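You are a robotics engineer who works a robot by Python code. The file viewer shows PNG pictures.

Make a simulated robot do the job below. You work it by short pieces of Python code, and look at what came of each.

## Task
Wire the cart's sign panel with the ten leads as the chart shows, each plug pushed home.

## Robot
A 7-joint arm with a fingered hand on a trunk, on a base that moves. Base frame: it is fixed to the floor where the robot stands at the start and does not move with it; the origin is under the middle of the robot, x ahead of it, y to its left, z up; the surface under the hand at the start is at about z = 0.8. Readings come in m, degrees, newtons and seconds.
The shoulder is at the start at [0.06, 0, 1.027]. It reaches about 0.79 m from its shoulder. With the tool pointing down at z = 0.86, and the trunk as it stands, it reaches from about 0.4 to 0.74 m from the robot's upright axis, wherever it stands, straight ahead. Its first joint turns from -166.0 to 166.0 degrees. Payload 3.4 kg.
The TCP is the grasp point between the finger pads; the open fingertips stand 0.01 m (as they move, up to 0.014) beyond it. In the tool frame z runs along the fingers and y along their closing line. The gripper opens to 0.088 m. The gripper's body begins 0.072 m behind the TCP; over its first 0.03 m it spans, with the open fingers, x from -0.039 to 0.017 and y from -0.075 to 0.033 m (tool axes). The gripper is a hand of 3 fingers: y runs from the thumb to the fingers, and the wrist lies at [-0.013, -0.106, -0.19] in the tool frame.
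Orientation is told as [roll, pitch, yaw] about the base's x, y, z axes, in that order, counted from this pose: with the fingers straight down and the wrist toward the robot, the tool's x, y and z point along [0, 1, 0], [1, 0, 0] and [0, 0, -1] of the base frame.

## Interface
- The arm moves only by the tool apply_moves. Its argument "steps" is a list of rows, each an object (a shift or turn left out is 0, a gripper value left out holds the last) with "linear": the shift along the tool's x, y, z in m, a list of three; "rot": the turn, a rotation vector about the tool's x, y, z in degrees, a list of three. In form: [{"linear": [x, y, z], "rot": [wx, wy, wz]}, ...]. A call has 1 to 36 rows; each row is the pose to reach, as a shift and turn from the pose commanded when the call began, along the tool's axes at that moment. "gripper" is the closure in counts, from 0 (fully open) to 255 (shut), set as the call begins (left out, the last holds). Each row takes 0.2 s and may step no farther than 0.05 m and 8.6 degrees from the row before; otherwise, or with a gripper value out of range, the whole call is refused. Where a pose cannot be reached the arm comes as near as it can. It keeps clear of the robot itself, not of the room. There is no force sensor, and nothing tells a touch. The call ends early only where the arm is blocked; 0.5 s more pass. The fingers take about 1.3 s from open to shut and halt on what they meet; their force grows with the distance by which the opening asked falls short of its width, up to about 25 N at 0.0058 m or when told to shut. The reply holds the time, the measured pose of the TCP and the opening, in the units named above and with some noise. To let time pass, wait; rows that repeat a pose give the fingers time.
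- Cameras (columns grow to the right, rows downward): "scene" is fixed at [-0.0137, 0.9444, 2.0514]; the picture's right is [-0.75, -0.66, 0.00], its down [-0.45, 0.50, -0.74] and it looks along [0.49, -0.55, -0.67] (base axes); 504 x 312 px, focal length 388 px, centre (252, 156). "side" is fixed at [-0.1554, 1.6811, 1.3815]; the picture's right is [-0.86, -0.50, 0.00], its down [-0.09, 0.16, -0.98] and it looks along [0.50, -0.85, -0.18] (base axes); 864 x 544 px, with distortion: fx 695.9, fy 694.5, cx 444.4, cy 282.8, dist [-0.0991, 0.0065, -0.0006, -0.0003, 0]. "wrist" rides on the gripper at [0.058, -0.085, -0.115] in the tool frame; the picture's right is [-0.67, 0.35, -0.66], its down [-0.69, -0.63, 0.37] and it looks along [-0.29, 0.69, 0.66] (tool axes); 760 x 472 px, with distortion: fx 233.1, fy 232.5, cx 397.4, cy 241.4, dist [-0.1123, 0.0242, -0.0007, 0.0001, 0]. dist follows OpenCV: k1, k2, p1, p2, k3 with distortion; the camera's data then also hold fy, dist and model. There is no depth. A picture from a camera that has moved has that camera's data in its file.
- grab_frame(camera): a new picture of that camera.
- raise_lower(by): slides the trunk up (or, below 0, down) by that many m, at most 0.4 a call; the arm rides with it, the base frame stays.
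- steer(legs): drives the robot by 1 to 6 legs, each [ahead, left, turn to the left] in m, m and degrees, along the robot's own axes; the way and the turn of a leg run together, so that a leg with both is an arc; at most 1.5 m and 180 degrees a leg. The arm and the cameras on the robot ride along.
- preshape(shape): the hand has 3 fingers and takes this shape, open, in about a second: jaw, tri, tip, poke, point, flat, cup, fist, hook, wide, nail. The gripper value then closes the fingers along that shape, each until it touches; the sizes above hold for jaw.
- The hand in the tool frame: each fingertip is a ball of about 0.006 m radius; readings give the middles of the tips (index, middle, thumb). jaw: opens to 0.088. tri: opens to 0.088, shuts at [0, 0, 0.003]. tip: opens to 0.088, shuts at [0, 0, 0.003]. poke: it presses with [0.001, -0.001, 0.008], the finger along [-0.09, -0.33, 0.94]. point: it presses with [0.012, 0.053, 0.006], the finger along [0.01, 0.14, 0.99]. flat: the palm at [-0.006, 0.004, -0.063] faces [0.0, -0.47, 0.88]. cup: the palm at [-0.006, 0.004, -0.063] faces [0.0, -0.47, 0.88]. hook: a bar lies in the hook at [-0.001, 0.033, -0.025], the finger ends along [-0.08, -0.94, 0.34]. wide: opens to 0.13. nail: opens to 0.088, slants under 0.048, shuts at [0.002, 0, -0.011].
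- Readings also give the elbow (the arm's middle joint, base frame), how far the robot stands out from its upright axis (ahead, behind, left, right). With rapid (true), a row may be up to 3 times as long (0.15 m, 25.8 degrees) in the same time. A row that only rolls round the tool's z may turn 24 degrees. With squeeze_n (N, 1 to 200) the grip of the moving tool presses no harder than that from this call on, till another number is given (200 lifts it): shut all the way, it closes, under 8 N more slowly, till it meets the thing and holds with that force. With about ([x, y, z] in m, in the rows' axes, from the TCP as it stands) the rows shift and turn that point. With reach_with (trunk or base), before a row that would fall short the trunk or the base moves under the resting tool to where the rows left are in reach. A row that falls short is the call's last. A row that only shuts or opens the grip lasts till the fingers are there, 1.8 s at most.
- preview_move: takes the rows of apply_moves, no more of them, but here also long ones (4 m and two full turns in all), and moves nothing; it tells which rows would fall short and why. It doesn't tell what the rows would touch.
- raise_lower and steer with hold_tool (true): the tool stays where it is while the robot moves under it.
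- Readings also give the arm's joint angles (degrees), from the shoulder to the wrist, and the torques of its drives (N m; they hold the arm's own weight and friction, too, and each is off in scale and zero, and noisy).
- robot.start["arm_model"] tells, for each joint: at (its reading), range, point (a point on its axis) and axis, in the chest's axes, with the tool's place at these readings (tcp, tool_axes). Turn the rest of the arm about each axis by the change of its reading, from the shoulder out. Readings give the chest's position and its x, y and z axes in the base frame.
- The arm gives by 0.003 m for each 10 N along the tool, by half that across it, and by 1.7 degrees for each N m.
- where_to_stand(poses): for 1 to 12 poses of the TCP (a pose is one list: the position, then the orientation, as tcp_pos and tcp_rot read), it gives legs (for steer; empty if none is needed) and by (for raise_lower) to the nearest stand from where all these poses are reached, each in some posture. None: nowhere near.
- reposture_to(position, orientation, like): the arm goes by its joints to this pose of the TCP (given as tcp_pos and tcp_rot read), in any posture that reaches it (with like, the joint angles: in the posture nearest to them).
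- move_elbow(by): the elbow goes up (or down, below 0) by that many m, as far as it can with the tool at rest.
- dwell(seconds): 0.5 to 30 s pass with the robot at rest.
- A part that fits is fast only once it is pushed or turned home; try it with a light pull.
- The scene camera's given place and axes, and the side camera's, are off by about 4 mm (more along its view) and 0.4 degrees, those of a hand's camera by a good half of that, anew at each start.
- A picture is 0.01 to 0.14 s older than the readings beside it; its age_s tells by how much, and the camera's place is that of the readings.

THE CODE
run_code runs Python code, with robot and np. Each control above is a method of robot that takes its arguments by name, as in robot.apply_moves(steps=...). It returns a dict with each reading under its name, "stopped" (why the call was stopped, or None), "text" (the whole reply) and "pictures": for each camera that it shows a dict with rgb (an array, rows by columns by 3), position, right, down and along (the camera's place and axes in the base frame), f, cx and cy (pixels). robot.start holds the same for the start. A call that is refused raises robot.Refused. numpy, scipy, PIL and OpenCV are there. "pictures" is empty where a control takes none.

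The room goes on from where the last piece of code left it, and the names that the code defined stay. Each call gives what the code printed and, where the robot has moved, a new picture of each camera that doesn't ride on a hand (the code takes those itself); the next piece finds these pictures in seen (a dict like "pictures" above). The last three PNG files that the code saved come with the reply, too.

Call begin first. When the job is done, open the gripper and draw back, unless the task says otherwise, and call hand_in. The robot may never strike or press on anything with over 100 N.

Request:
begin()

```text
The code runs in /workdir/runs/start0.
t: 0.0
tcp_pos: [0.4421, -0.1405, 1.2745]
tcp_rot: [0.0, 0.0, 0.0]
gripper_width: 0.0873
shape: jaw
fingertips: [[0.0051, 0.0488, 0.0027], [-0.009, 0.0502, 0.0028], [-0.0001, -0.0503, 0.0009]]
joint angles: [14.2, 6.8, -18.0, 54.2, 20.4, 86.6, -26.7]
joint torques: [0.05, -5.63, 0.27, -4.38, 0.15, -0.25, 0.05]
elbow: [0.1195, -0.0257, 1.2819]
trunk travel left (down, up): [-0.5, 0.09]
robot x, y, heading: [0.0009, 0.001, -0.3]
stands out: [0.507, 0.245, 0.24, 0.237]
chest position: [-0.0009, 0.0002, 1.0264]
chest axes: [[1.0, 0.0, 0.0004], [0.0, 1.0, -0.0003], [-0.0004, 0.0003, 1.0]]
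at 0 s; pictures: scene, side
```

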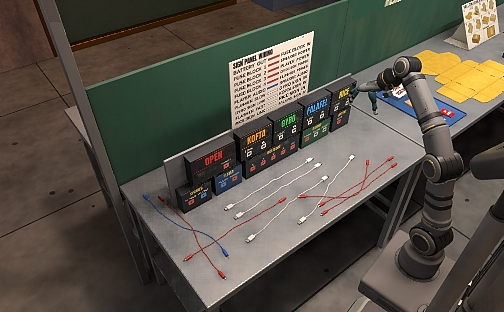

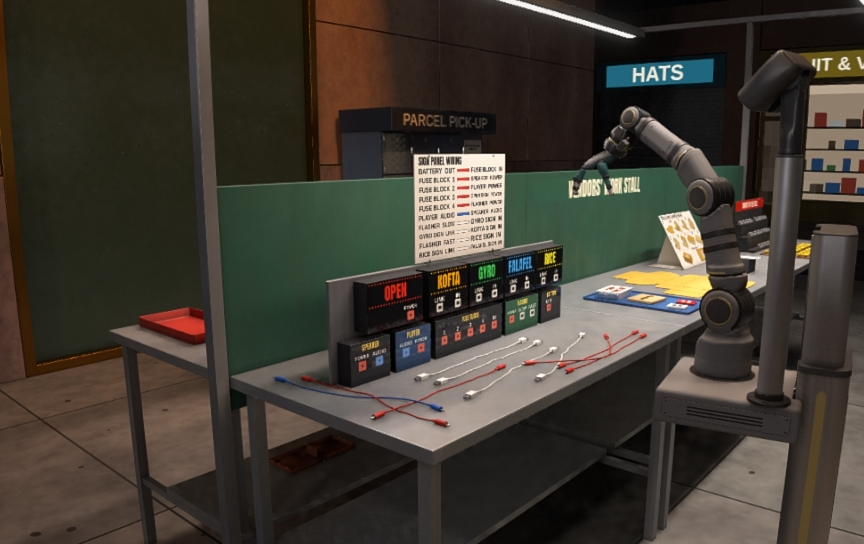

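```python
import numpy as np, cv2, json
from PIL import Image
s=robot.start
for k,v in s.items():
    if k not in('pictures','text'): print(k,v)
print(s['text'])
for k,p in s['pictures'].items():
    print(k,{a:(b if a!='rgb' else b.shape) for a,b in p.items()})
r=robot.grab_frame(camera='wrist')
print(r.keys()); print(r['text'])
p=r['pictures']['wrist']
print({a:(b if a!='rgb' else b.shape) for a,b in p.items()})
Image.fromarray(p['rgb']).resize((1520,944),Image.LANCZOS).save('w.png')
im=s['pictures']['side']['rgb']
Image.fromarray(im[140:450,260:680]).resize((1680,1240),Image.LANCZOS).save('s.png')
im=s['pictures']['scene']['rgb']
Image.fromarray(im[30:300,120:430]).resize((1550,1350),Image.LANCZOS).save('c.png')
```

```text
stopped None
t 0.0
tcp_pos [0.4421, -0.1405, 1.2745]
tcp_rot [0.0, 0.0, 0.0]
gripper_width 0.0873
shape jaw
fingertips [[0.0051, 0.0488, 0.0027], [-0.009, 0.0502, 0.0028], [-0.0001, -0.0503, 0.0009]]
joint angles [14.2, 6.8, -18.0, 54.2, 20.4, 86.6, -26.7]
joint torques [0.05, -5.63, 0.27, -4.38, 0.15, -0.25, 0.05]
elbow [0.1195, -0.0257, 1.2819]
trunk travel left (down, up) [-0.5, 0.09]
robot x, y, heading [0.0009, 0.001, -0.3]
stands out [0.507, 0.245, 0.24, 0.237]
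chest position [-0.0009, 0.0002, 1.0264]
chest axes [[1.0, 0.0, 0.0004], [0.0, 1.0, -0.0003], [-0.0004, 0.0003, 1.0]]
arm_model {'at': [14.17, 6.8, -18.03, 54.15, 20.44, 86.65, -26.67], 'range': [[-164.0, 164.0], [-84.0, 118.0], [-147.0, 147.0], [2.0, 147.0], [-164.0, 164.0], [-115.0, 115.0], [-172.0, 172.0]], 'point': [[0.0604, -0.0003, -0.1532], [0.0605, -0.0003, 0.0003], [0.0695, -0.0026, 0.0779], [0.1192, -0.0261, 0.255], [0.1799, -0.0608, 0.3335], [0.3379, -0.1554, 0.437], [0.38, -0.1554, 0.381]], 'axis': [[-0.0004, 0.0003, -1.0], [0.2447, 0.9696, 0.0002], [0.1152, -0.0293, 0.9929], [0.5307, 0.8467, -0.0366], [0.7481, -0.4477, 0.4898], [0.3582, 0.8938, 0.2699], [0.6014, 0.0003, -0.7989]], 'slides': [False, False, False, False, False, False, False], 'tcp': [0.4438, -0.1426, 0.2471], 'tool_axes': [[-0.0004, 1.0, 0.0], [1.0, 0.0004, -0.0005], [-0.0005, 0.0, -1.0]]}
t: 0.0
tcp_pos: [0.4421, -0.1405, 1.2745]
tcp_rot: [0.0, 0.0, 0.0]
gripper_width: 0.0873
shape: jaw
fingertips: [[0.0051, 0.0488, 0.0027], [-0.009, 0.0502, 0.0028], [-0.0001, -0.0503, 0.0009]]
joint angles: [14.2, 6.8, -18.0, 54.2, 20.4, 86.6, -26.7]
joint torques: [0.05, -5.63, 0.27, -4.38, 0.15, -0.25, 0.05]
elbow: [0.1195, -0.0257, 1.2819]
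trunk travel left (down, up): [-0.5, 0.09]
robot x, y, heading: [0.0009, 0.001, -0.3]
stands out: [0.507, 0.245, 0.24, 0.237]
chest position: [-0.0009, 0.0002, 1.0264]
chest axes: [[1.0, 0.0, 0.0004], [0.0, 1.0, -0.0003], [-0.0004, 0.0003, 1.0]]
scene {'position': array([-0.0137,  0.9444,  2.0514]), 'right': array([-0.7485, -0.6632,  0.    ]), 'down': array([-0.4451,  0.5023, -0.7414]), 'along': array([ 0.4916, -0.5549, -0.6711]), 'f': 388.0, 'cx': 252.0, 'cy': 156.0, 'age_s': 0.056, 'rgb': (312, 504, 3)}
wrist {'position': array([ 0.3578, -0.0851,  1.3885]), 'right': array([ 0.3494, -0.6691,  0.6559]), 'down': array([-0.6287, -0.6864, -0.3654]), 'along': array([ 0.6946, -0.2848, -0.6606]), 'f': 233.1, 'cx': 397.4, 'cy': 241.4, 'fy': 232.5, 'dist': array([-1.123e-01,  2.420e-02, -7.000e-04,  1.000e-04,  0.000e+00]), 'model': 'radial', 'age_s': 0.035, 'rgb': (472, 760, 3)}
side {'position': array([-0.1554,  1.6811,  1.3815]), 'right': array([-0.8638, -0.5039,  0.    ]), 'down': array([-0.0921,  0.1579, -0.9831]), 'along': array([ 0.4954, -0.8492, -0.1828]), 'f': 695.9, 'cx': 444.4, 'cy': 282.8, 'fy': 694.5, 'dist': array([-0.0991,  0.0065, -0.0006, -0.0003,  0.    ]), 'model': 'radial', 'age_s': 0.024, 'rgb': (544, 864, 3)}
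dict_keys(['stopped', 'text', 'taken', 'pictures'])
taken
{'position': array([ 0.3578, -0.0851,  1.3885]), 'right': array([ 0.3494, -0.6691,  0.6559]), 'down': array([-0.6287, -0.6864, -0.3654]), 'along': array([ 0.6946, -0.2848, -0.6606]), 'f': 233.1, 'cx': 397.4, 'cy': 241.4, 'fy': 232.5, 'dist': array([-1.123e-01,  2.420e-02, -7.000e-04,  1.000e-04,  0.000e+00]), 'model': 'radial', 'age_s': 0.035, 'rgb': (472, 760, 3)}
at 0 s; pictures: w.png, s.png, c.png
```

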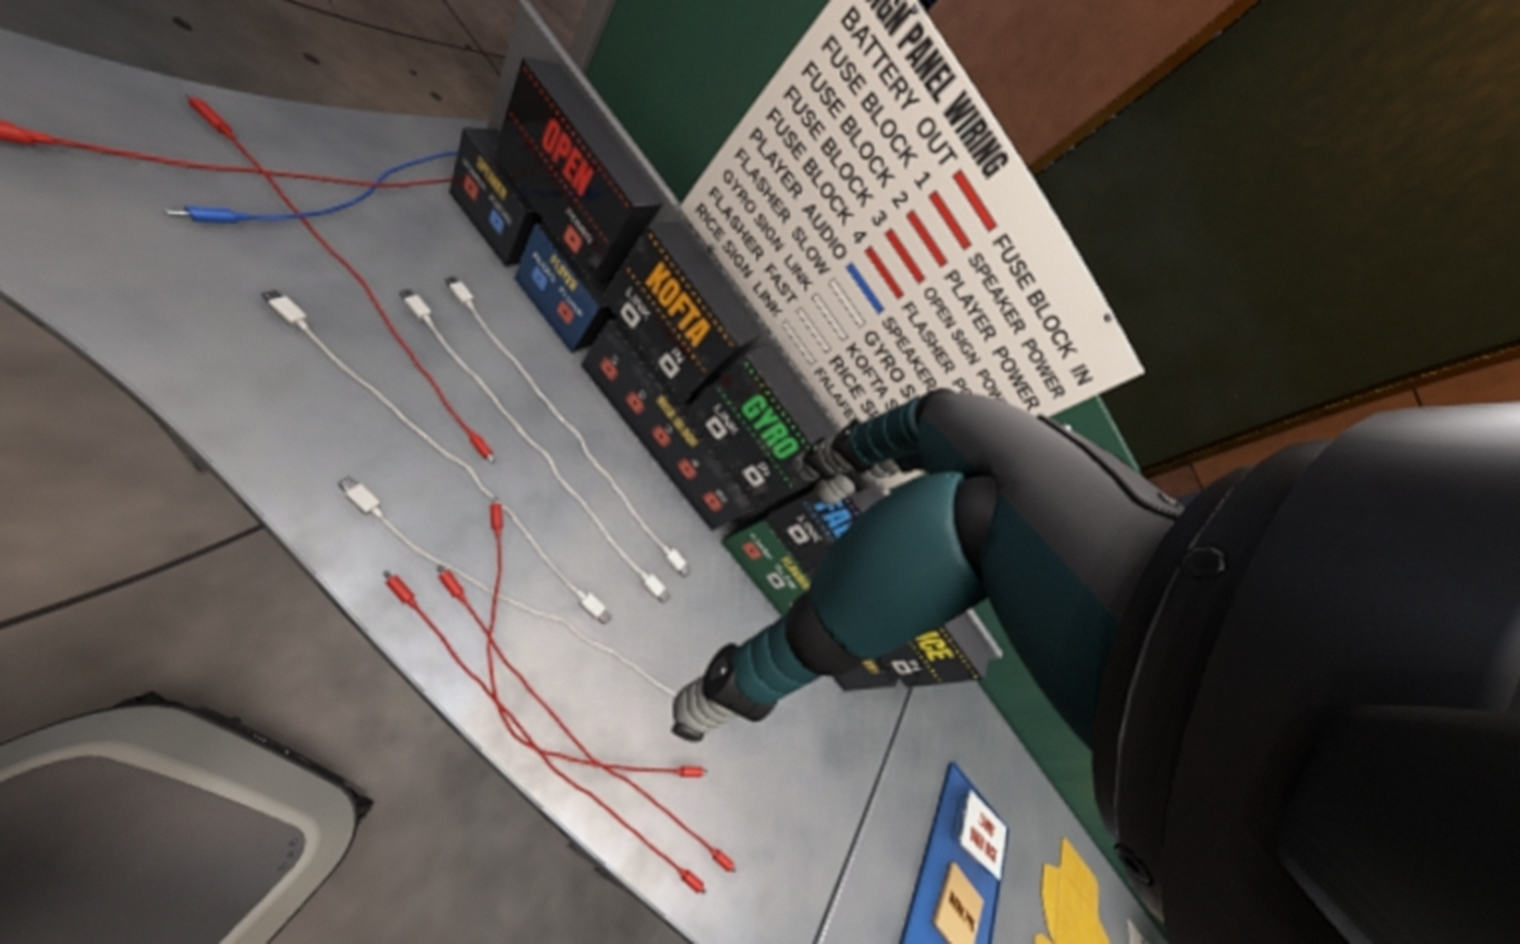

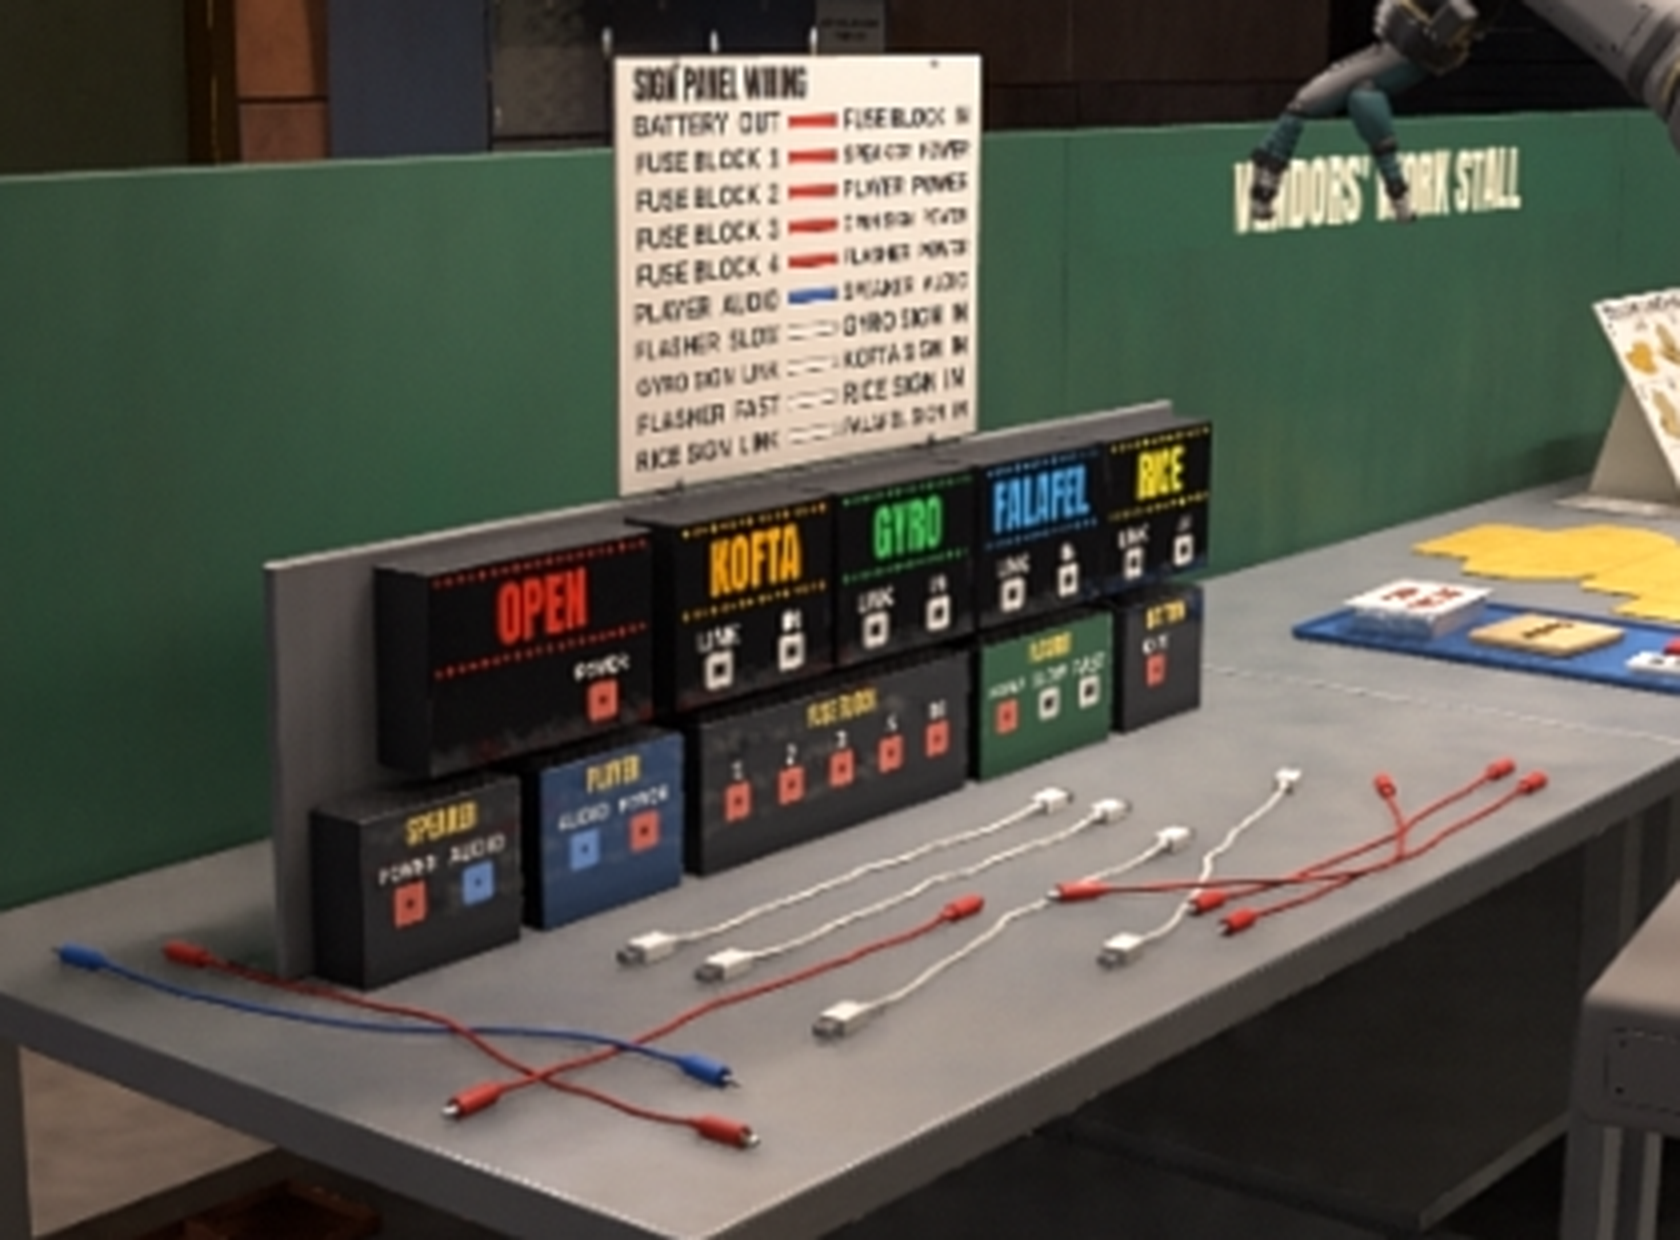

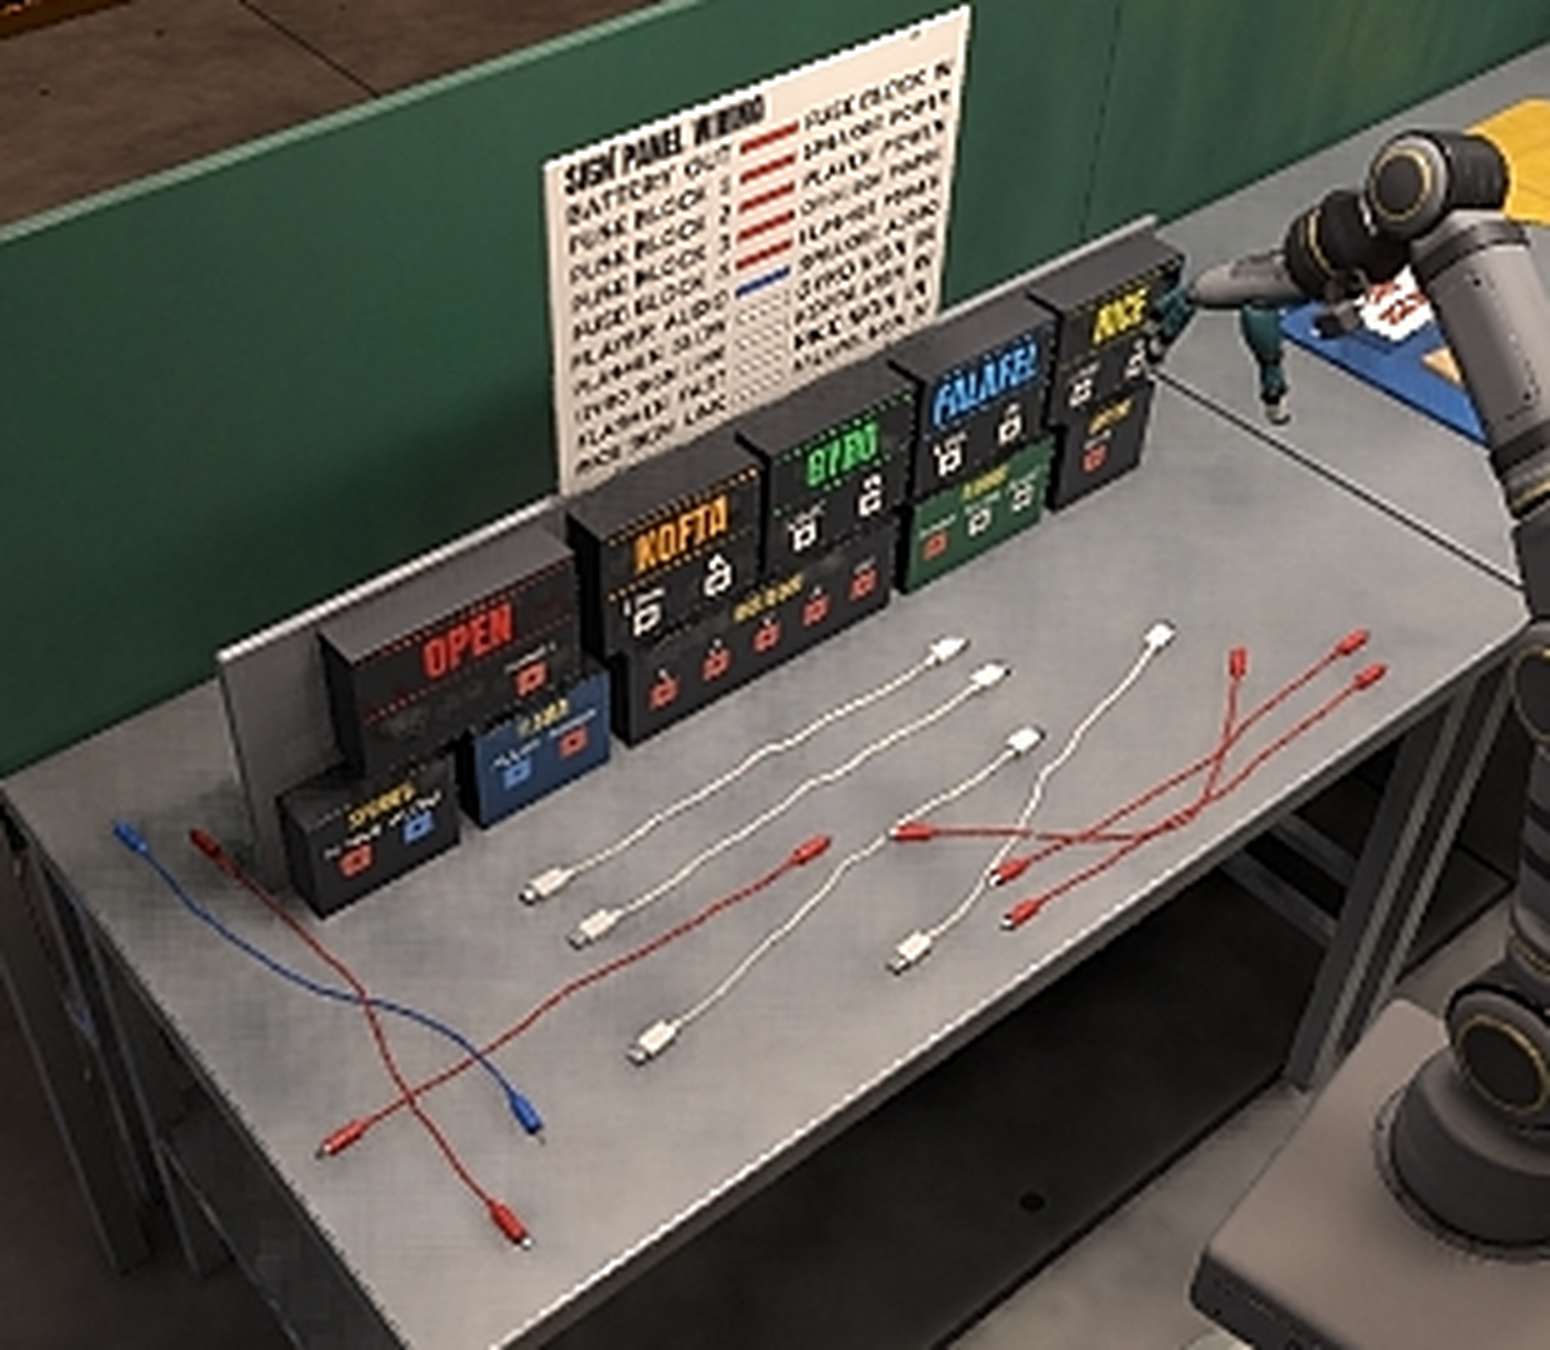

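```python
import time
lib = r'''
import numpy as np, cv2, json, time, pickle
from PIL import Image, ImageDraw
from scipy.spatial.transform import Rotation as Rot
R0=np.array([[0,1,0],[1,0,0],[0,0,-1.]]).T
def rpy2R(rpy): return Rot.from_euler('xyz',rpy,degrees=True).as_matrix()@R0
def R2rpy(R): return Rot.from_matrix(R@R0.T).as_euler('xyz',degrees=True)
def camR(p):
    M=np.array([p['right'],p['down'],p['along']],float)
    u,s,vt=np.linalg.svd(M); return u@vt
def Kd(p):
    K=np.array([[p['f'],0,p['cx']],[0,p.get('fy',p['f']),p['cy']],[0,0,1.]])
    d=np.array(p.get('dist',np.zeros(5)),float)
    return K,d
def proj(p,X):
    X=np.asarray(X,float); one=X.ndim==1; X=np.atleast_2d(X)
    c=(X-np.array(p['position']))@camR(p).T
    K,d=Kd(p)
    x=c[:,0]/c[:,2]; y=c[:,1]/c[:,2]; r2=x*x+y*y
    rad=1+d[0]*r2+d[1]*r2*r2+d[4]*r2**3
    xd=x*rad+2*d[2]*x*y+d[3]*(r2+2*x*x); yd=y*rad+d[2]*(r2+2*y*y)+2*d[3]*x*y
    uv=np.stack([K[0,0]*xd+K[0,2],K[1,1]*yd+K[1,2]],1)
    uv[c[:,2]<=0]=-9999
    return uv[0] if one else uv
def ray(p,uv):
    K,d=Kd(p)
    xd=(uv[0]-K[0,2])/K[0,0]; yd=(uv[1]-K[1,2])/K[1,1]
    x,y=xd,yd
    for i in range(60):
        r2=x*x+y*y; rad=1+d[0]*r2+d[1]*r2*r2+d[4]*r2**3
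        x,y=(xd-2*d[2]*x*y-d[3]*(r2+2*x*x))/rad,(yd-d[2]*(r2+2*y*y)-2*d[3]*x*y)/rad
    v=camR(p).T@np.array([x,y,1.]); return v/np.linalg.norm(v)
def onplane(p,uv,n,c):
    v=ray(p,uv); o=np.array(p['position']); n=np.array(n,float)
    return o+v*(c-n@o)/(n@v)
def onz(p,uv,z): return onplane(p,uv,[0,0,1],z)
def tri(obs):
    A=np.zeros((3,3)); b=np.zeros(3)
    for p,uv in obs:
        v=ray(p,uv); M=np.eye(3)-np.outer(v,v); A+=M; b+=M@np.array(p['position'])
    X=np.linalg.solve(A,b)
    return X,[float(np.round(np.linalg.norm(proj(p,X)-uv),2)) for p,uv in obs]
'''
open('lib1.py','w').write(lib); exec(lib)
np.set_printoptions(precision=4,suppress=True,linewidth=160)
P0=robot.start['pictures']
sd=lambda u,v:(np.array([260+u/4-.5,140+v/4-.5]))
sc=lambda u,v:(np.array([120+u/5-.5,30+v/5-.5]))
wr=lambda u,v:(np.array([u/2-.5,v/2-.5]))
D={'spkP':((410,904),(356,859),(471,187)),'spkA':((478,883),(419,826),(497,221)),'plA':((584,849),(517,771),(540,279)),'plP':((644,831),(573,742),(566,312)),
'open':((602,701),(532,677),(573,238)),'f1':((738,801),(664,693),(609,368)),'f2':((791,784),(715,662),(635,403)),'f3':((841,768),(767,635),(661,434)),'f4':((890,753),(816,608),(687,468)),'fin':((937,738),(863,582),(713,500)),
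'flP':((1007,716),(935,544),(752,549)),'flS':((1049,703),(979,520),(776,580)),'flF':((1088,690),(1021,496),None),'bat':((1156,669),(1094,458),None),
'kL':((719,669),(647,617),(630,315)),'kI':((792,651),(718,579),(669,364)),'gL':((876,630),(805,535),(716,428)),'gI':((937,613),(870,501),(754,475)),
'faL':((1013,594),(949,459),(799,534)),'faI':((1068,579),(1009,429),None),'rL':((1133,562),(1081,391),None),'rI':((1183,549),(1136,364),(903,667))}
S0={}
for k,(a,b,c) in D.items():
    o=[(P0['side'],sd(*a)),(P0['scene'],sc(*b))]
    if c: o.append((P0['wrist'],wr(*c)))
    X,e=tri(o); S0[k]=X; print(k,X,e)
for k,(a,b,c) in {'blue':((705,1068),(524,1112),(212,214)),'r':((475,1099),(343,1137),(208,113)),'w':((842,1018),(655,1039),(287,308)),'r2':((1533,782),(1369,677),(693,880)),'w2':((1052,798),(945,651),(677,560))}.items():
    print(k,tri([(P0['side'],sd(*a)),(P0['scene'],sc(*b)),(P0['wrist'],wr(*c))]))
```

```text
spkP [0.868  0.3308 0.8565] [1.64, 1.06, 0.68]
spkA [0.8572 0.2718 0.8564] [1.72, 1.13, 0.53]
plA [0.84   0.1731 0.8562] [1.76, 0.92, 0.84]
plP [0.8291 0.1156 0.8564] [1.55, 0.9, 0.42]
open [0.8363 0.1542 0.9559] [1.89, 1.26, 0.61]
f1 [0.8101 0.0192 0.8578] [1.62, 0.99, 0.39]
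f2 [ 0.8    -0.0401  0.8581] [1.58, 0.82, 1.03]
f3 [ 0.7883 -0.0964  0.8602] [1.69, 1.23, 0.64]
f4 [ 0.7775 -0.1554  0.8599] [1.67, 1.17, 0.76]
fin [ 0.7668 -0.2134  0.8607] [1.5, 1.11, 0.66]
flP [ 0.7489 -0.3036  0.8616] [1.43, 1.12, 0.57]
flS [ 0.738  -0.3622  0.8614] [1.48, 1.06, 0.69]
flF [ 0.7321 -0.4282  0.8589] [1.38, 0.94]
bat [ 0.7111 -0.5285  0.86  ] [1.42, 0.97]
kL [0.814  0.037  0.9568] [2.04, 1.1, 0.98]
kI [ 0.7997 -0.0399  0.9579] [1.51, 0.96, 0.62]
gL [ 0.7811 -0.1375  0.9572] [1.75, 0.97, 0.97]
gI [ 0.7676 -0.214   0.9584] [1.8, 1.09, 0.69]
faL [ 0.7488 -0.3114  0.9592] [1.56, 0.99, 0.87]
faI [ 0.7363 -0.3915  0.9592] [1.51, 1.05]
rL [ 0.719  -0.4894  0.9596] [1.54, 1.08]
rI [ 0.7    -0.5567  0.9627] [1.55, 1.21, 0.69]
blue (array([0.6163, 0.3919, 0.8151]), [1.2, 0.61, 1.28])
r (array([0.7013, 0.4972, 0.8159]), [1.45, 1.0, 1.64])
w (array([0.5882, 0.2788, 0.8159]), [1.29, 0.88, 0.73])
r2 (array([ 0.3661, -0.4611,  0.819 ]), [0.67, 1.31, 2.05])
w2 (array([ 0.6773, -0.2297,  0.8196]), [1.04, 0.77, 0.14])
at 0 s; pictures: none, as the robot has not moved
```

```python
A=np.array(list(S0.values()))
c=np.polyfit(A[:,1],A[:,0],1); print(c,np.degrees(np.arctan(c[0])))
rs=[robot.dwell(seconds=0.5) for i in range(8)]
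print(rs[0]['text'])
for k in ['tcp_pos','tcp_rot','gripper_width','joint angles','joint torques','robot x, y, heading','chest position']:
    a=np.array([r[k] for r in rs]); print(k,a.mean(0),a.std(0))
def wrist():
    return robot.grab_frame(camera='wrist')['pictures']['wrist']
ims=[]
for sh in ['jaw','tri','tip','nail']:
    r=robot.preshape(shape=sh); 
    row=[]
    for g in [150,225]:
        r=robot.apply_moves(steps=[{'linear':[0,0,0]}],gripper=g)
        print(sh,g,r['gripper_width'],r['fingertips'],r['tcp_pos'],r['t'])
        p=wrist(); row.append(cv2.resize(p['rgb'][180:380,300:520],None,fx=2,fy=2,interpolation=cv2.INTER_CUBIC))
    ims.append(np.vstack(row))
Image.fromarray(np.hstack(ims)).save('a.png')
print(r['pictures'].keys())
```

```text
[0.1849 0.8071] 10.476831928658832
t: 0.5
tcp_pos: [0.4423, -0.1409, 1.2744]
tcp_rot: [0.0, -0.1, 0.0]
gripper_width: 0.0873
shape: jaw
fingertips: [[0.0051, 0.0488, 0.0027], [-0.009, 0.0502, 0.0028], [-0.0001, -0.0503, 0.0009]]
joint angles: [14.2, 6.8, -18.0, 54.2, 20.5, 86.6, -26.7]
joint torques: [0.06, -5.55, 0.7, -4.19, 0.18, -0.24, 0.08]
elbow: [0.1195, -0.0257, 1.2819]
trunk travel left (down, up): [-0.5, 0.09]
robot x, y, heading: [0.0009, 0.001, -0.3]
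stands out: [0.507, 0.245, 0.24, 0.237]
chest position: [-0.0009, 0.0002, 1.0264]
chest axes: [[1.0, 0.0, 0.0004], [0.0, 1.0, -0.0003], [-0.0004, 0.0003, 1.0]]
tcp_pos [ 0.4422 -0.1409  1.2743] [0. 0. 0.]
tcp_rot [-0.0875 -0.0625  0.    ] [0.0331 0.0484 0.    ]
gripper_width 0.0873 0.0
joint angles [ 14.2   6.8 -18.   54.2  20.5  86.6 -26.7] [0. 0. 0. 0. 0. 0. 0.]
joint torques [ 0.08   -5.51    0.44   -4.395   0.1837 -0.2462  0.0675] [0.1526 0.114  0.1883 0.101  0.018  0.0086 0.0192]
robot x, y, heading [ 0.0009  0.001  -0.3   ] [0. 0. 0.]
chest position [-0.0009  0.0002  1.0264] [0. 0. 0.]
jaw 150 0.0332 [[0.0054, 0.0203, 0.003], [-0.0094, 0.0218, 0.0033], [0.001, -0.021, 0.0026]] [0.4422, -0.1409, 1.2743] 6.5
jaw 225 0.0088 [[0.0058, 0.0108, 0.0029], [-0.0092, 0.0105, 0.0031], [-0.0002, -0.009, 0.0019]] [0.4422, -0.1409, 1.2743] 7.9
tri 150 0.0365 [[0.0071, 0.0236, 0.0027], [-0.0076, 0.0245, 0.0034], [0.0, -0.0234, 0.0018]] [0.4422, -0.1409, 1.2743] 10.6
tri 225 0.0094 [[0.0086, 0.0106, 0.0035], [-0.0069, 0.0112, 0.0027], [-0.0005, -0.0113, 0.0027]] [0.4422, -0.1409, 1.2743] 12.2
tip 150 0.0314 [[0.0008, 0.0187, 0.0035], [-0.0074, -0.0035, -0.0399], [0.0013, -0.0197, 0.0023]] [0.4422, -0.1409, 1.2743] 14.8
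tip 225 0.0088 [[0.0008, 0.0102, 0.0031], [-0.0074, -0.0035, -0.0399], [0.0004, -0.0113, 0.0026]] [0.4422, -0.1409, 1.2743] 16.5
nail 150 0.0366 [[0.0014, 0.0239, -0.0096], [-0.0072, -0.003, -0.0406], [0.001, -0.0245, -0.0129]] [0.4422, -0.1409, 1.2743] 19.4
nail 225 0.0101 [[0.0031, 0.0111, -0.0111], [-0.0071, -0.0033, -0.0388], [0.0019, -0.0117, -0.0119]] [0.4422, -0.1409, 1.2743] 21.3
dict_keys([])
at 21 s; pictures: scene, side, a.png
```

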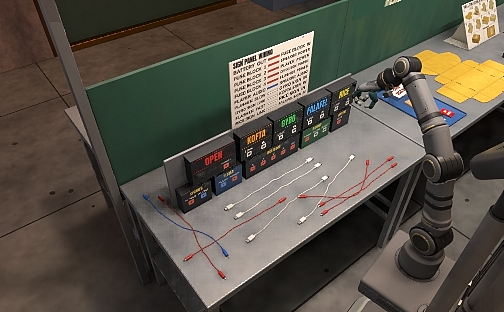

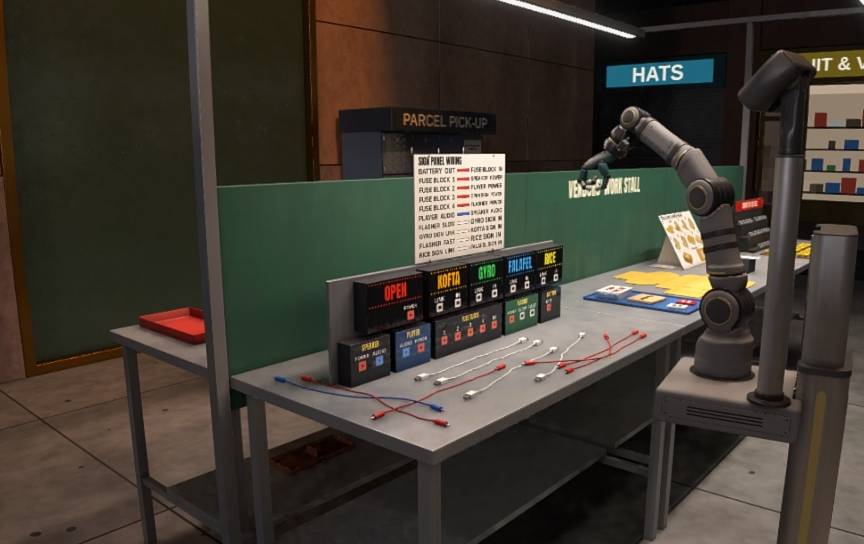

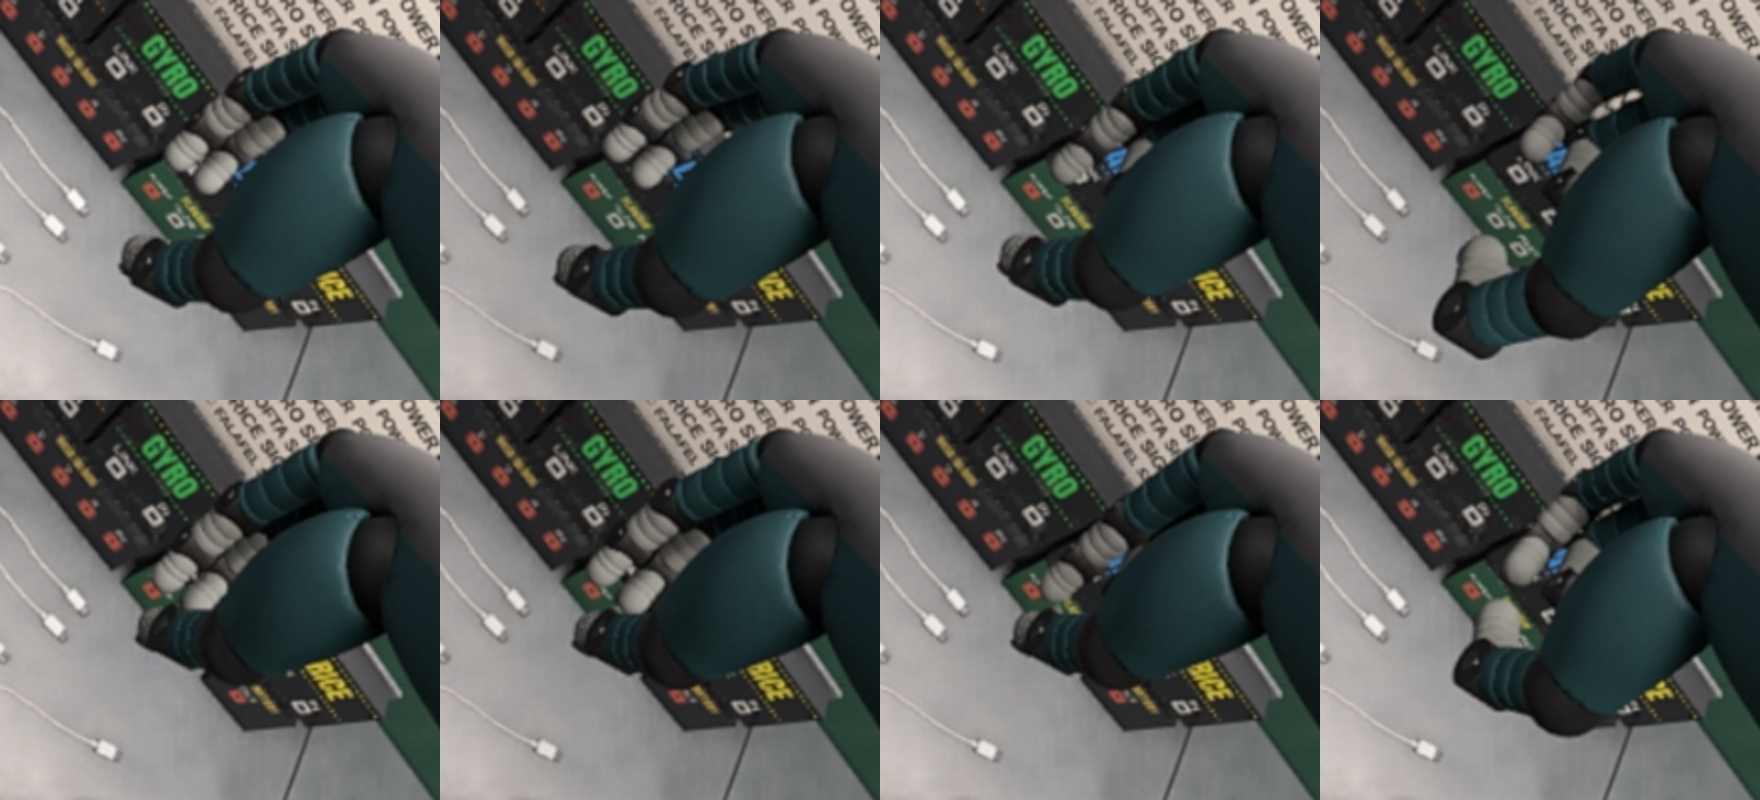

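```python
lib2=r'''
PSI=np.radians(-10.5)
RT=Rot.from_euler('z',PSI).as_matrix()   # table frame -> base frame
def T2B(v): return np.asarray(v,float)@RT.T
def B2T(v): return np.asarray(v,float)@RT
AM=robot.start['arm_model']
JAT=np.array(AM['at']); JP=np.array(AM['point']); JA=np.array(AM['axis']); JA=JA/np.linalg.norm(JA,axis=1)[:,None]; JR=np.array(AM['range'])
_u,_s,_vt=np.linalg.svd(np.array(AM['tool_axes']).T); TR0=_u@_vt; TP0=np.array(AM['tcp'])
def _rod(a,t):
    K=np.array([[0,-a[2],a[1]],[a[2],0,-a[0]],[-a[1],a[0],0]]); return np.eye(3)+np.sin(t)*K+(1-np.cos(t))*K@K
def fk(q,full=False):
    R=np.eye(3); t=np.zeros(3); pts=[];axs=[]
    for i in range(7):
        pts.append(R@JP[i]+t); axs.append(R@JA[i])
        Ri=_rod(JA[i],np.radians(q[i]-JAT[i])); t=t+R@(JP[i]-Ri@JP[i]); R=R@Ri
    if full: return R@TP0+t,R@TR0,np.array(pts),np.array(axs)
    return R@TP0+t,R@TR0
'''
open('lib2.py','w').write(lib2); exec(lib2)
for uv in [(433,463),(231,379),(560,392),(660,337)]:
    print('side table',uv,B2T(onz(P0['side'],uv,0.81)))
for uv in [(1540,620),(490,1345),(5,785),(1000,985)]:
    print('scene table',uv,B2T(onz(P0['scene'],sc(*uv),0.81)))
print('plat',tri([(P0['side'],(657,392)),(P0['scene'],sc(1205,1248))]))
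print('plat2',tri([(P0['side'],(690,352)),(P0['scene'],sc(1395,1003))]))
for uv in [(150,697),(368,803)]: 
    for z in [0.2,0.3,0.35]: print('base',z,onz(P0['wrist'],wr(*uv),z))
for k,v in S0.items(): print(k,B2T(v))
im=robot.start['pictures']['side']['rgb']
Image.fromarray(im[30:544,540:864]).resize((972,1542),Image.LANCZOS).save('s.png')
```

```text
side table (433, 463) [0.3507 0.7178 0.81  ]
side table (231, 379) [1.0739 0.6927 0.81  ]
side table (560, 392) [0.3796 0.2192 0.81  ]
side table (660, 337) [ 0.4082 -0.4344  0.81  ]
scene table (1540, 620) [ 0.3914 -0.5929  0.81  ]
scene table (490, 1345) [0.3998 0.6178 0.81  ]
scene table (5, 785) [1.0933 0.66   0.81  ]
scene table (1000, 985) [0.4019 0.1278 0.81  ]
plat (array([0.1713, 0.1821, 0.8624]), [0.05, 0.03])
plat2 (array([ 0.1563, -0.0665,  0.8946]), [2.73, 1.96])
base 0.2 [0.2382 0.1751 0.2   ]
base 0.3 [0.2483 0.1532 0.3   ]
base 0.35 [0.2533 0.1422 0.35  ]
base 0.2 [ 0.2388 -0.1745  0.2   ]
base 0.3 [ 0.2488 -0.167   0.3   ]
base 0.35 [ 0.2538 -0.1632  0.35  ]
spkP [0.7932 0.4835 0.8565]
spkA [0.7933 0.4235 0.8564]
plA [0.7944 0.3233 0.8562]
plP [0.7941 0.2648 0.8564]
open [0.7942 0.304  0.9559]
f1 [0.7931 0.1665 0.8578]
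f2 [0.7939 0.1063 0.8581]
f3 [0.7926 0.0489 0.8602]
f4 [ 0.7928 -0.0111  0.8599]
fin [ 0.7929 -0.0701  0.8607]
flP [ 0.7917 -0.162   0.8616]
flS [ 0.7916 -0.2216  0.8614]
flF [ 0.7979 -0.2876  0.8589]
bat [ 0.7955 -0.39    0.86  ]
kL [0.7936 0.1847 0.9568]
kI [0.7936 0.1065 0.9579]
gL [0.7931 0.0072 0.9572]
gI [ 0.7938 -0.0705  0.9584]
faL [ 0.793  -0.1697  0.9592]
faI [ 0.7953 -0.2507  0.9592]
rL [ 0.7961 -0.3502  0.9596]
rI [ 0.7897 -0.4199  0.9627]
at 21 s; pictures: s.png
```

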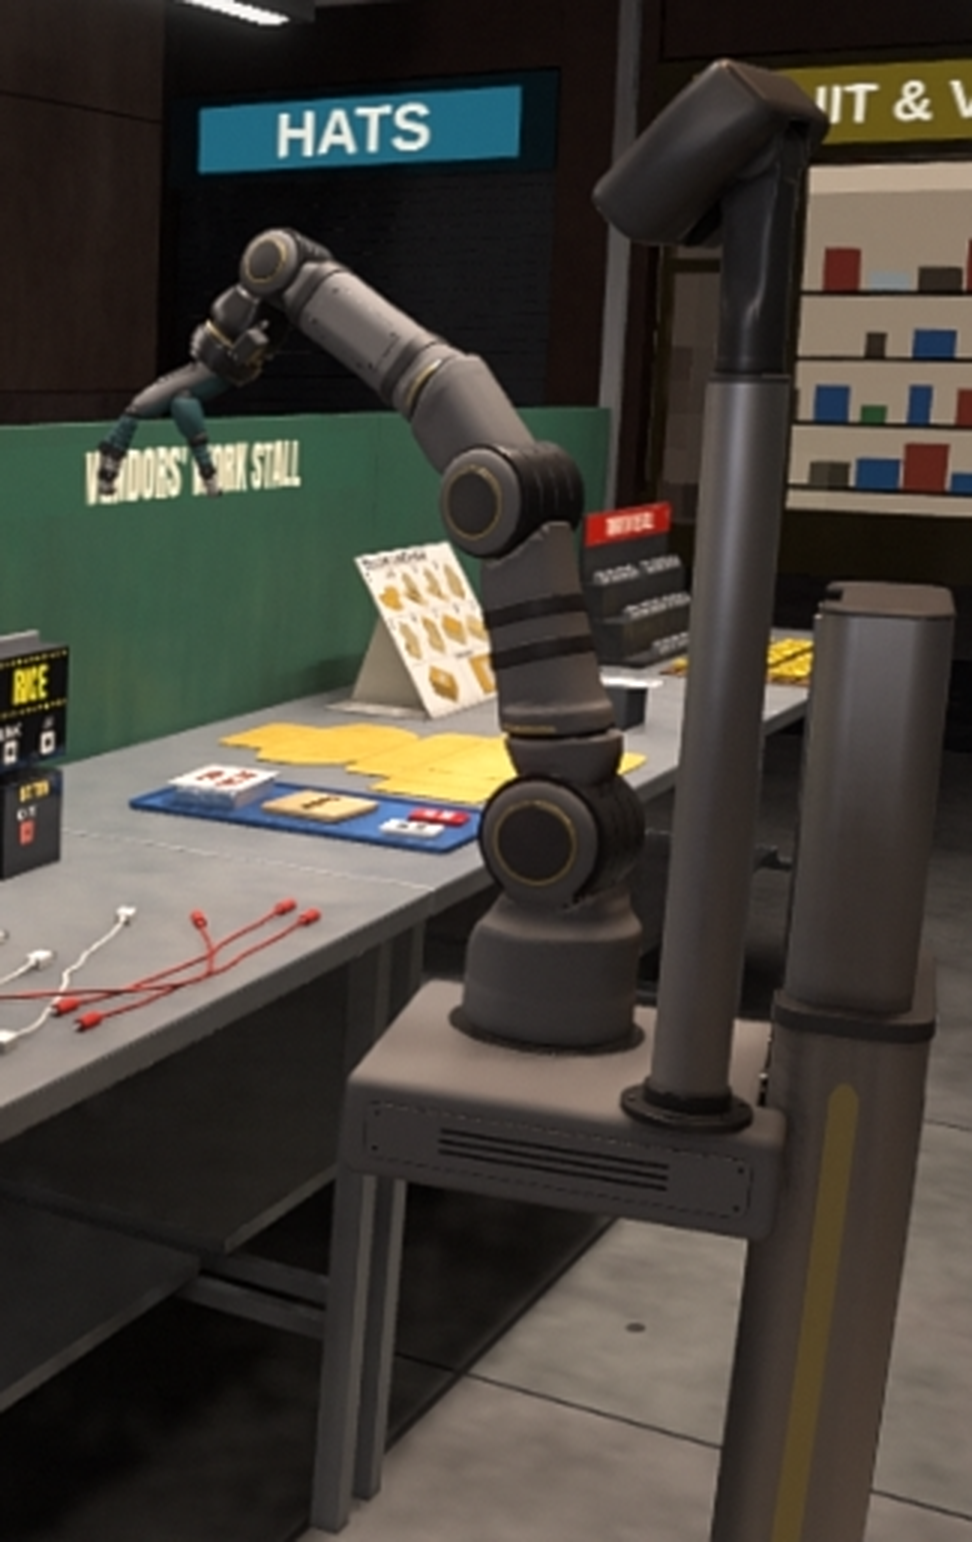

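```python
lib3=r'''
LAST={}
def upd(r):
    global LAST
    if 'tcp_pos' in r: LAST=r
    if r.get('stopped'): print('STOPPED:',r['stopped'])
    return r
def cur():
    return np.array(LAST['tcp_pos'],float),rpy2R(LAST['tcp_rot'])
def curT():
    p,R=cur(); return B2T(p),RT.T@R
def still(n=1,**k):
    return upd(robot.apply_moves(steps=[{'linear':[0,0,0]}]*n,**k))
def wrist():
    p=robot.grab_frame(camera='wrist')['pictures']['wrist']
    p=dict(p); p['st']={k:LAST[k] for k in LAST if k not in('pictures','text')}
    return p
def cam(n): return robot.grab_frame(camera=n)['pictures'][n]
def _rows(p0,Ra,poses):
    return [{'linear':(Ra.T@(p-p0)).tolist(),'rot':Rot.from_matrix(Ra.T@R).as_rotvec(degrees=True).tolist()} for p,R in poses]
def interp(p0,Ra,p1,Rb,dl=0.03,da=7.):
    rv=Rot.from_matrix(Ra.T@Rb).as_rotvec()
    n=max(1,int(np.ceil(max(np.linalg.norm(p1-p0)/dl,np.degrees(np.linalg.norm(rv))/da))))
    return [(p0+(p1-p0)*i/n,Ra@Rot.from_rotvec(rv*i/n).as_matrix()) for i in range(1,n+1)]
def run_poses(poses,**k):
    # poses in table frame
    r=None
    for i in range(0,len(poses),35):
        p0,Ra=curT()
        ch=poses[i:i+35]
        r=upd(robot.apply_moves(steps=_rows(p0,Ra,ch),**k))
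        if r.get('stopped'): print(r['text'][:600]); return r
        p,R=curT()
        if np.linalg.norm(p-ch[-1][0])>0.006:
            print('SHORT',p,ch[-1][0]); print(r['text'][:600]); r['stopped']='short'; return r
    return r
def go(p1,Rb=None,dl=0.03,da=7.,fix=0,**k):
    p0,Ra=curT(); p1=np.array(p1,float)
    if Rb is None: Rb=Ra
    r=run_poses(interp(p0,Ra,p1,Rb,dl,da),**k)
    for i in range(fix):
        if r.get('stopped'): break
        p0,Ra=curT()
        if np.linalg.norm(p0-p1)<0.00025 and np.degrees(Rot.from_matrix(Ra.T@Rb).magnitude())<0.25: break
        r=run_poses([(p1,Rb)])
    return r
def rel(d,dl=0.003,rot=None,**k):
    # shift of the commanded pose, table frame
    p0,Ra=curT(); Rb=Ra if rot is None else Rot.from_rotvec(rot,degrees=True).as_matrix()@Ra
    return upd(robot.apply_moves(steps=_rows(p0,Ra,interp(p0,Ra,p0+np.array(d,float),Rb,dl,5.)),**k))
def Rz(a): return Rot.from_euler('z',a,degrees=True).as_matrix()
def Ry(a): return Rot.from_euler('y',a,degrees=True).as_matrix()
def Rx(a): return Rot.from_euler('x',a,degrees=True).as_matrix()
def chest():
    return np.array(LAST['chest position']),np.array(LAST['chest axes']).T
def baseT():
    x,y,h=LAST['robot x, y, heading']; return np.r_[B2T([x,y,0])[:2],h-np.degrees(PSI)]
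def drive(x,y,h=0,**k):
    b=baseT(); d=Rz(-b[2])@np.array([x-b[0],y-b[1],0])
    a=np.radians(h-b[2])
    if abs(a)>1e-3:
        M=np.array([[np.sin(a),-(1-np.cos(a))],[1-np.cos(a),np.sin(a)]])/a
        d[:2]=np.linalg.solve(M,d[:2])
    r=upd(robot.steer(legs=[[float(d[0]),float(d[1]),float(h-b[2])]],**k)); return r
def st():
    p,R=curT(); print('t',LAST['t'],'tcpT',p,'rpyT',R2rpy(R).round(1),'w',LAST['gripper_width'],'q',LAST['joint angles'],'base',baseT().round(3),'chestz',LAST['chest position'][2])
def ik(p,R,q0,iters=80,qc=None):
    # chest frame
    q=np.array(q0,float)
    for it in range(iters):
        pp,RR,pts,axs=fk(q,True)
        e=np.r_[p-pp,0.2*Rot.from_matrix(R@RR.T).as_rotvec()]
        if np.linalg.norm(e)<2e-4 and (qc is None or it>25): break
        J=np.vstack([np.cross(axs,pp-pts).T,0.2*axs.T])
        mid=JR.mean(1); half=(JR[:,1]-JR[:,0])/2; u=(q-mid)/half
        W=np.diag(1/(1+8*u**8))
        Ji=W@J.T@np.linalg.inv(J@W@J.T+1e-4*np.eye(6))
        dq=Ji@e
        if qc is not None: dq+=(np.eye(7)-Ji@J)@(-0.15*u**3)
        m=np.abs(dq).max()
        if m>0.3: dq*=0.3/m
        q=np.clip(q+np.degrees(dq),JR[:,0],JR[:,1])
    pp,RR=fk(q); e=np.r_[p-pp,0.2*Rot.from_matrix(R@RR.T).as_rotvec()]
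    return q,np.linalg.norm(e)
def camT(p):
    q=dict(p)
    for k in('position','right','down','along'): q[k]=B2T(p[k])
    return q
def save(name,im,s=1):
    if s!=1: im=cv2.resize(im,None,fx=s,fy=s,interpolation=cv2.INTER_CUBIC)
    Image.fromarray(im).save(name)
'''
open('lib3.py','w').write(lib3); exec(lib3)
upd(robot.preshape(shape='jaw')); st()
upd(robot.steer(legs=[[0,0,-10.2]])); st()
drive(0.11,0.0); st()
print(LAST['text'])
```

```text
t 22.2 tcpT [ 0.4605 -0.058   1.2743] rpyT [-0.1  0.  10.5] w 0.0805 q [14.2, 6.8, -18.0, 54.2, 20.5, 86.6, -26.7] base [ 0.001  0.001 10.2  ] chestz 1.0264
t 23.3 tcpT [ 0.4436 -0.1397  1.2736] rpyT [-0.1  0.   0.4] w 0.0823 q [14.2, 6.8, -18.1, 54.2, 20.5, 86.6, -26.7] base [-0.     0.001  0.7  ] chestz 1.0264
t 24.8 tcpT [ 0.5533 -0.1464  1.2743] rpyT [ 0.   0.  -0.3] w 0.0823 q [14.2, 6.8, -18.0, 54.2, 20.5, 86.6, -26.7] base [ 0.116 -0.003 -0.3  ] chestz 1.0262
t: 24.8
tcp_pos: [0.5174, -0.2448, 1.2743]
tcp_rot: [0.0, 0.0, -10.8]
gripper_width: 0.0823
shape: jaw
fingertips: [[0.0048, 0.0489, 0.0022], [-0.0086, 0.0501, 0.0038], [-0.0003, -0.0496, 0.0015]]
joint angles: [14.2, 6.8, -18.0, 54.2, 20.5, 86.6, -26.7]
joint torques: [0.4, -5.31, 0.13, -4.27, 0.15, -0.24, 0.07]
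elbow: [0.2255, -0.0706, 1.2819]
trunk travel left (down, up): [-0.5, 0.09]
robot x, y, heading: [0.1133, -0.0236, -10.8]
stands out: [0.507, 0.276, 0.272, 0.272]
chest position: [0.1092, -0.0211, 1.0262]
chest axes: [[0.9822, -0.1877, 0.0002], [0.1877, 0.9822, -0.0003], [-0.0002, 0.0003, 1.0]]
at 25 s; pictures: scene, side
```

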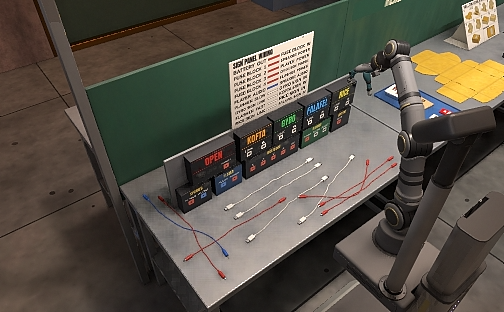

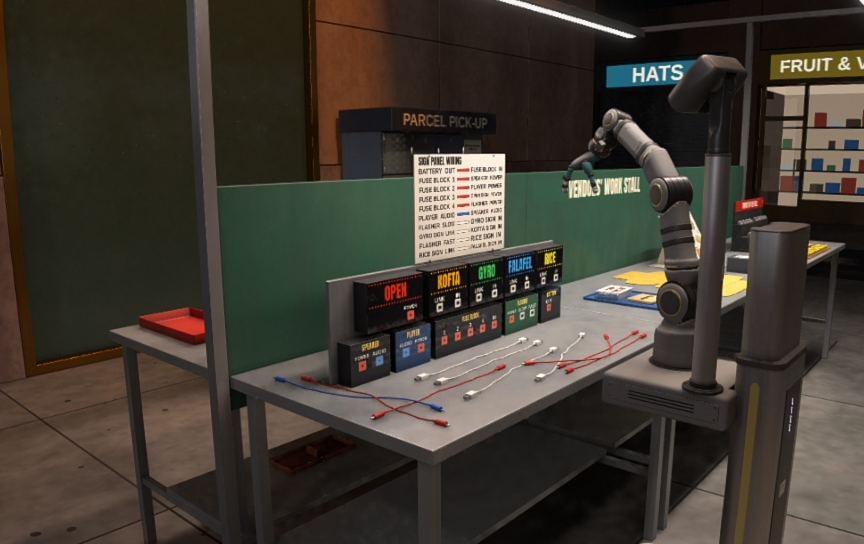

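```python
still(gripper=0)
CAL=[]
def snap():
    still(1); p=camT(wrist()); CAL.append(p); return p
go([0.62,-0.14,1.05],rpy2R([0,0,0])); st()
go([0.69,-0.14,0.92],rpy2R([0,-15,15])); st()
p=snap(); save('a.png',p['rgb'],2)
go([0.70,-0.20,0.88],rpy2R([0,-30,20])); st()
p=snap(); save('b.png',p['rgb'],2)
```

```text
t 27.3 tcpT [ 0.62   -0.1401  1.0496] rpyT [-0.1  0.  -0.3] w 0.0823 q [10.3, 7.1, -14.1, 97.1, 23.2, 43.6, -36.1] base [ 0.116 -0.002 -0.3  ] chestz 1.0262
t 29.1 tcpT [ 0.6908 -0.1415  0.92  ] rpyT [  0.1 -15.2  15.2] w 0.0823 q [29.0, 29.2, 2.9, 98.4, 74.6, 32.2, -102.0] base [ 0.116 -0.002 -0.3  ] chestz 1.0262
t 30.6 tcpT [ 0.7007 -0.1959  0.8788] rpyT [  0.1 -29.7  20.2] w 0.0823 q [42.8, 45.0, 7.9, 90.4, 91.4, 47.3, -130.4] base [ 0.116 -0.002 -0.3  ] chestz 1.0263
at 31 s; pictures: scene, side, a.png, b.png
```

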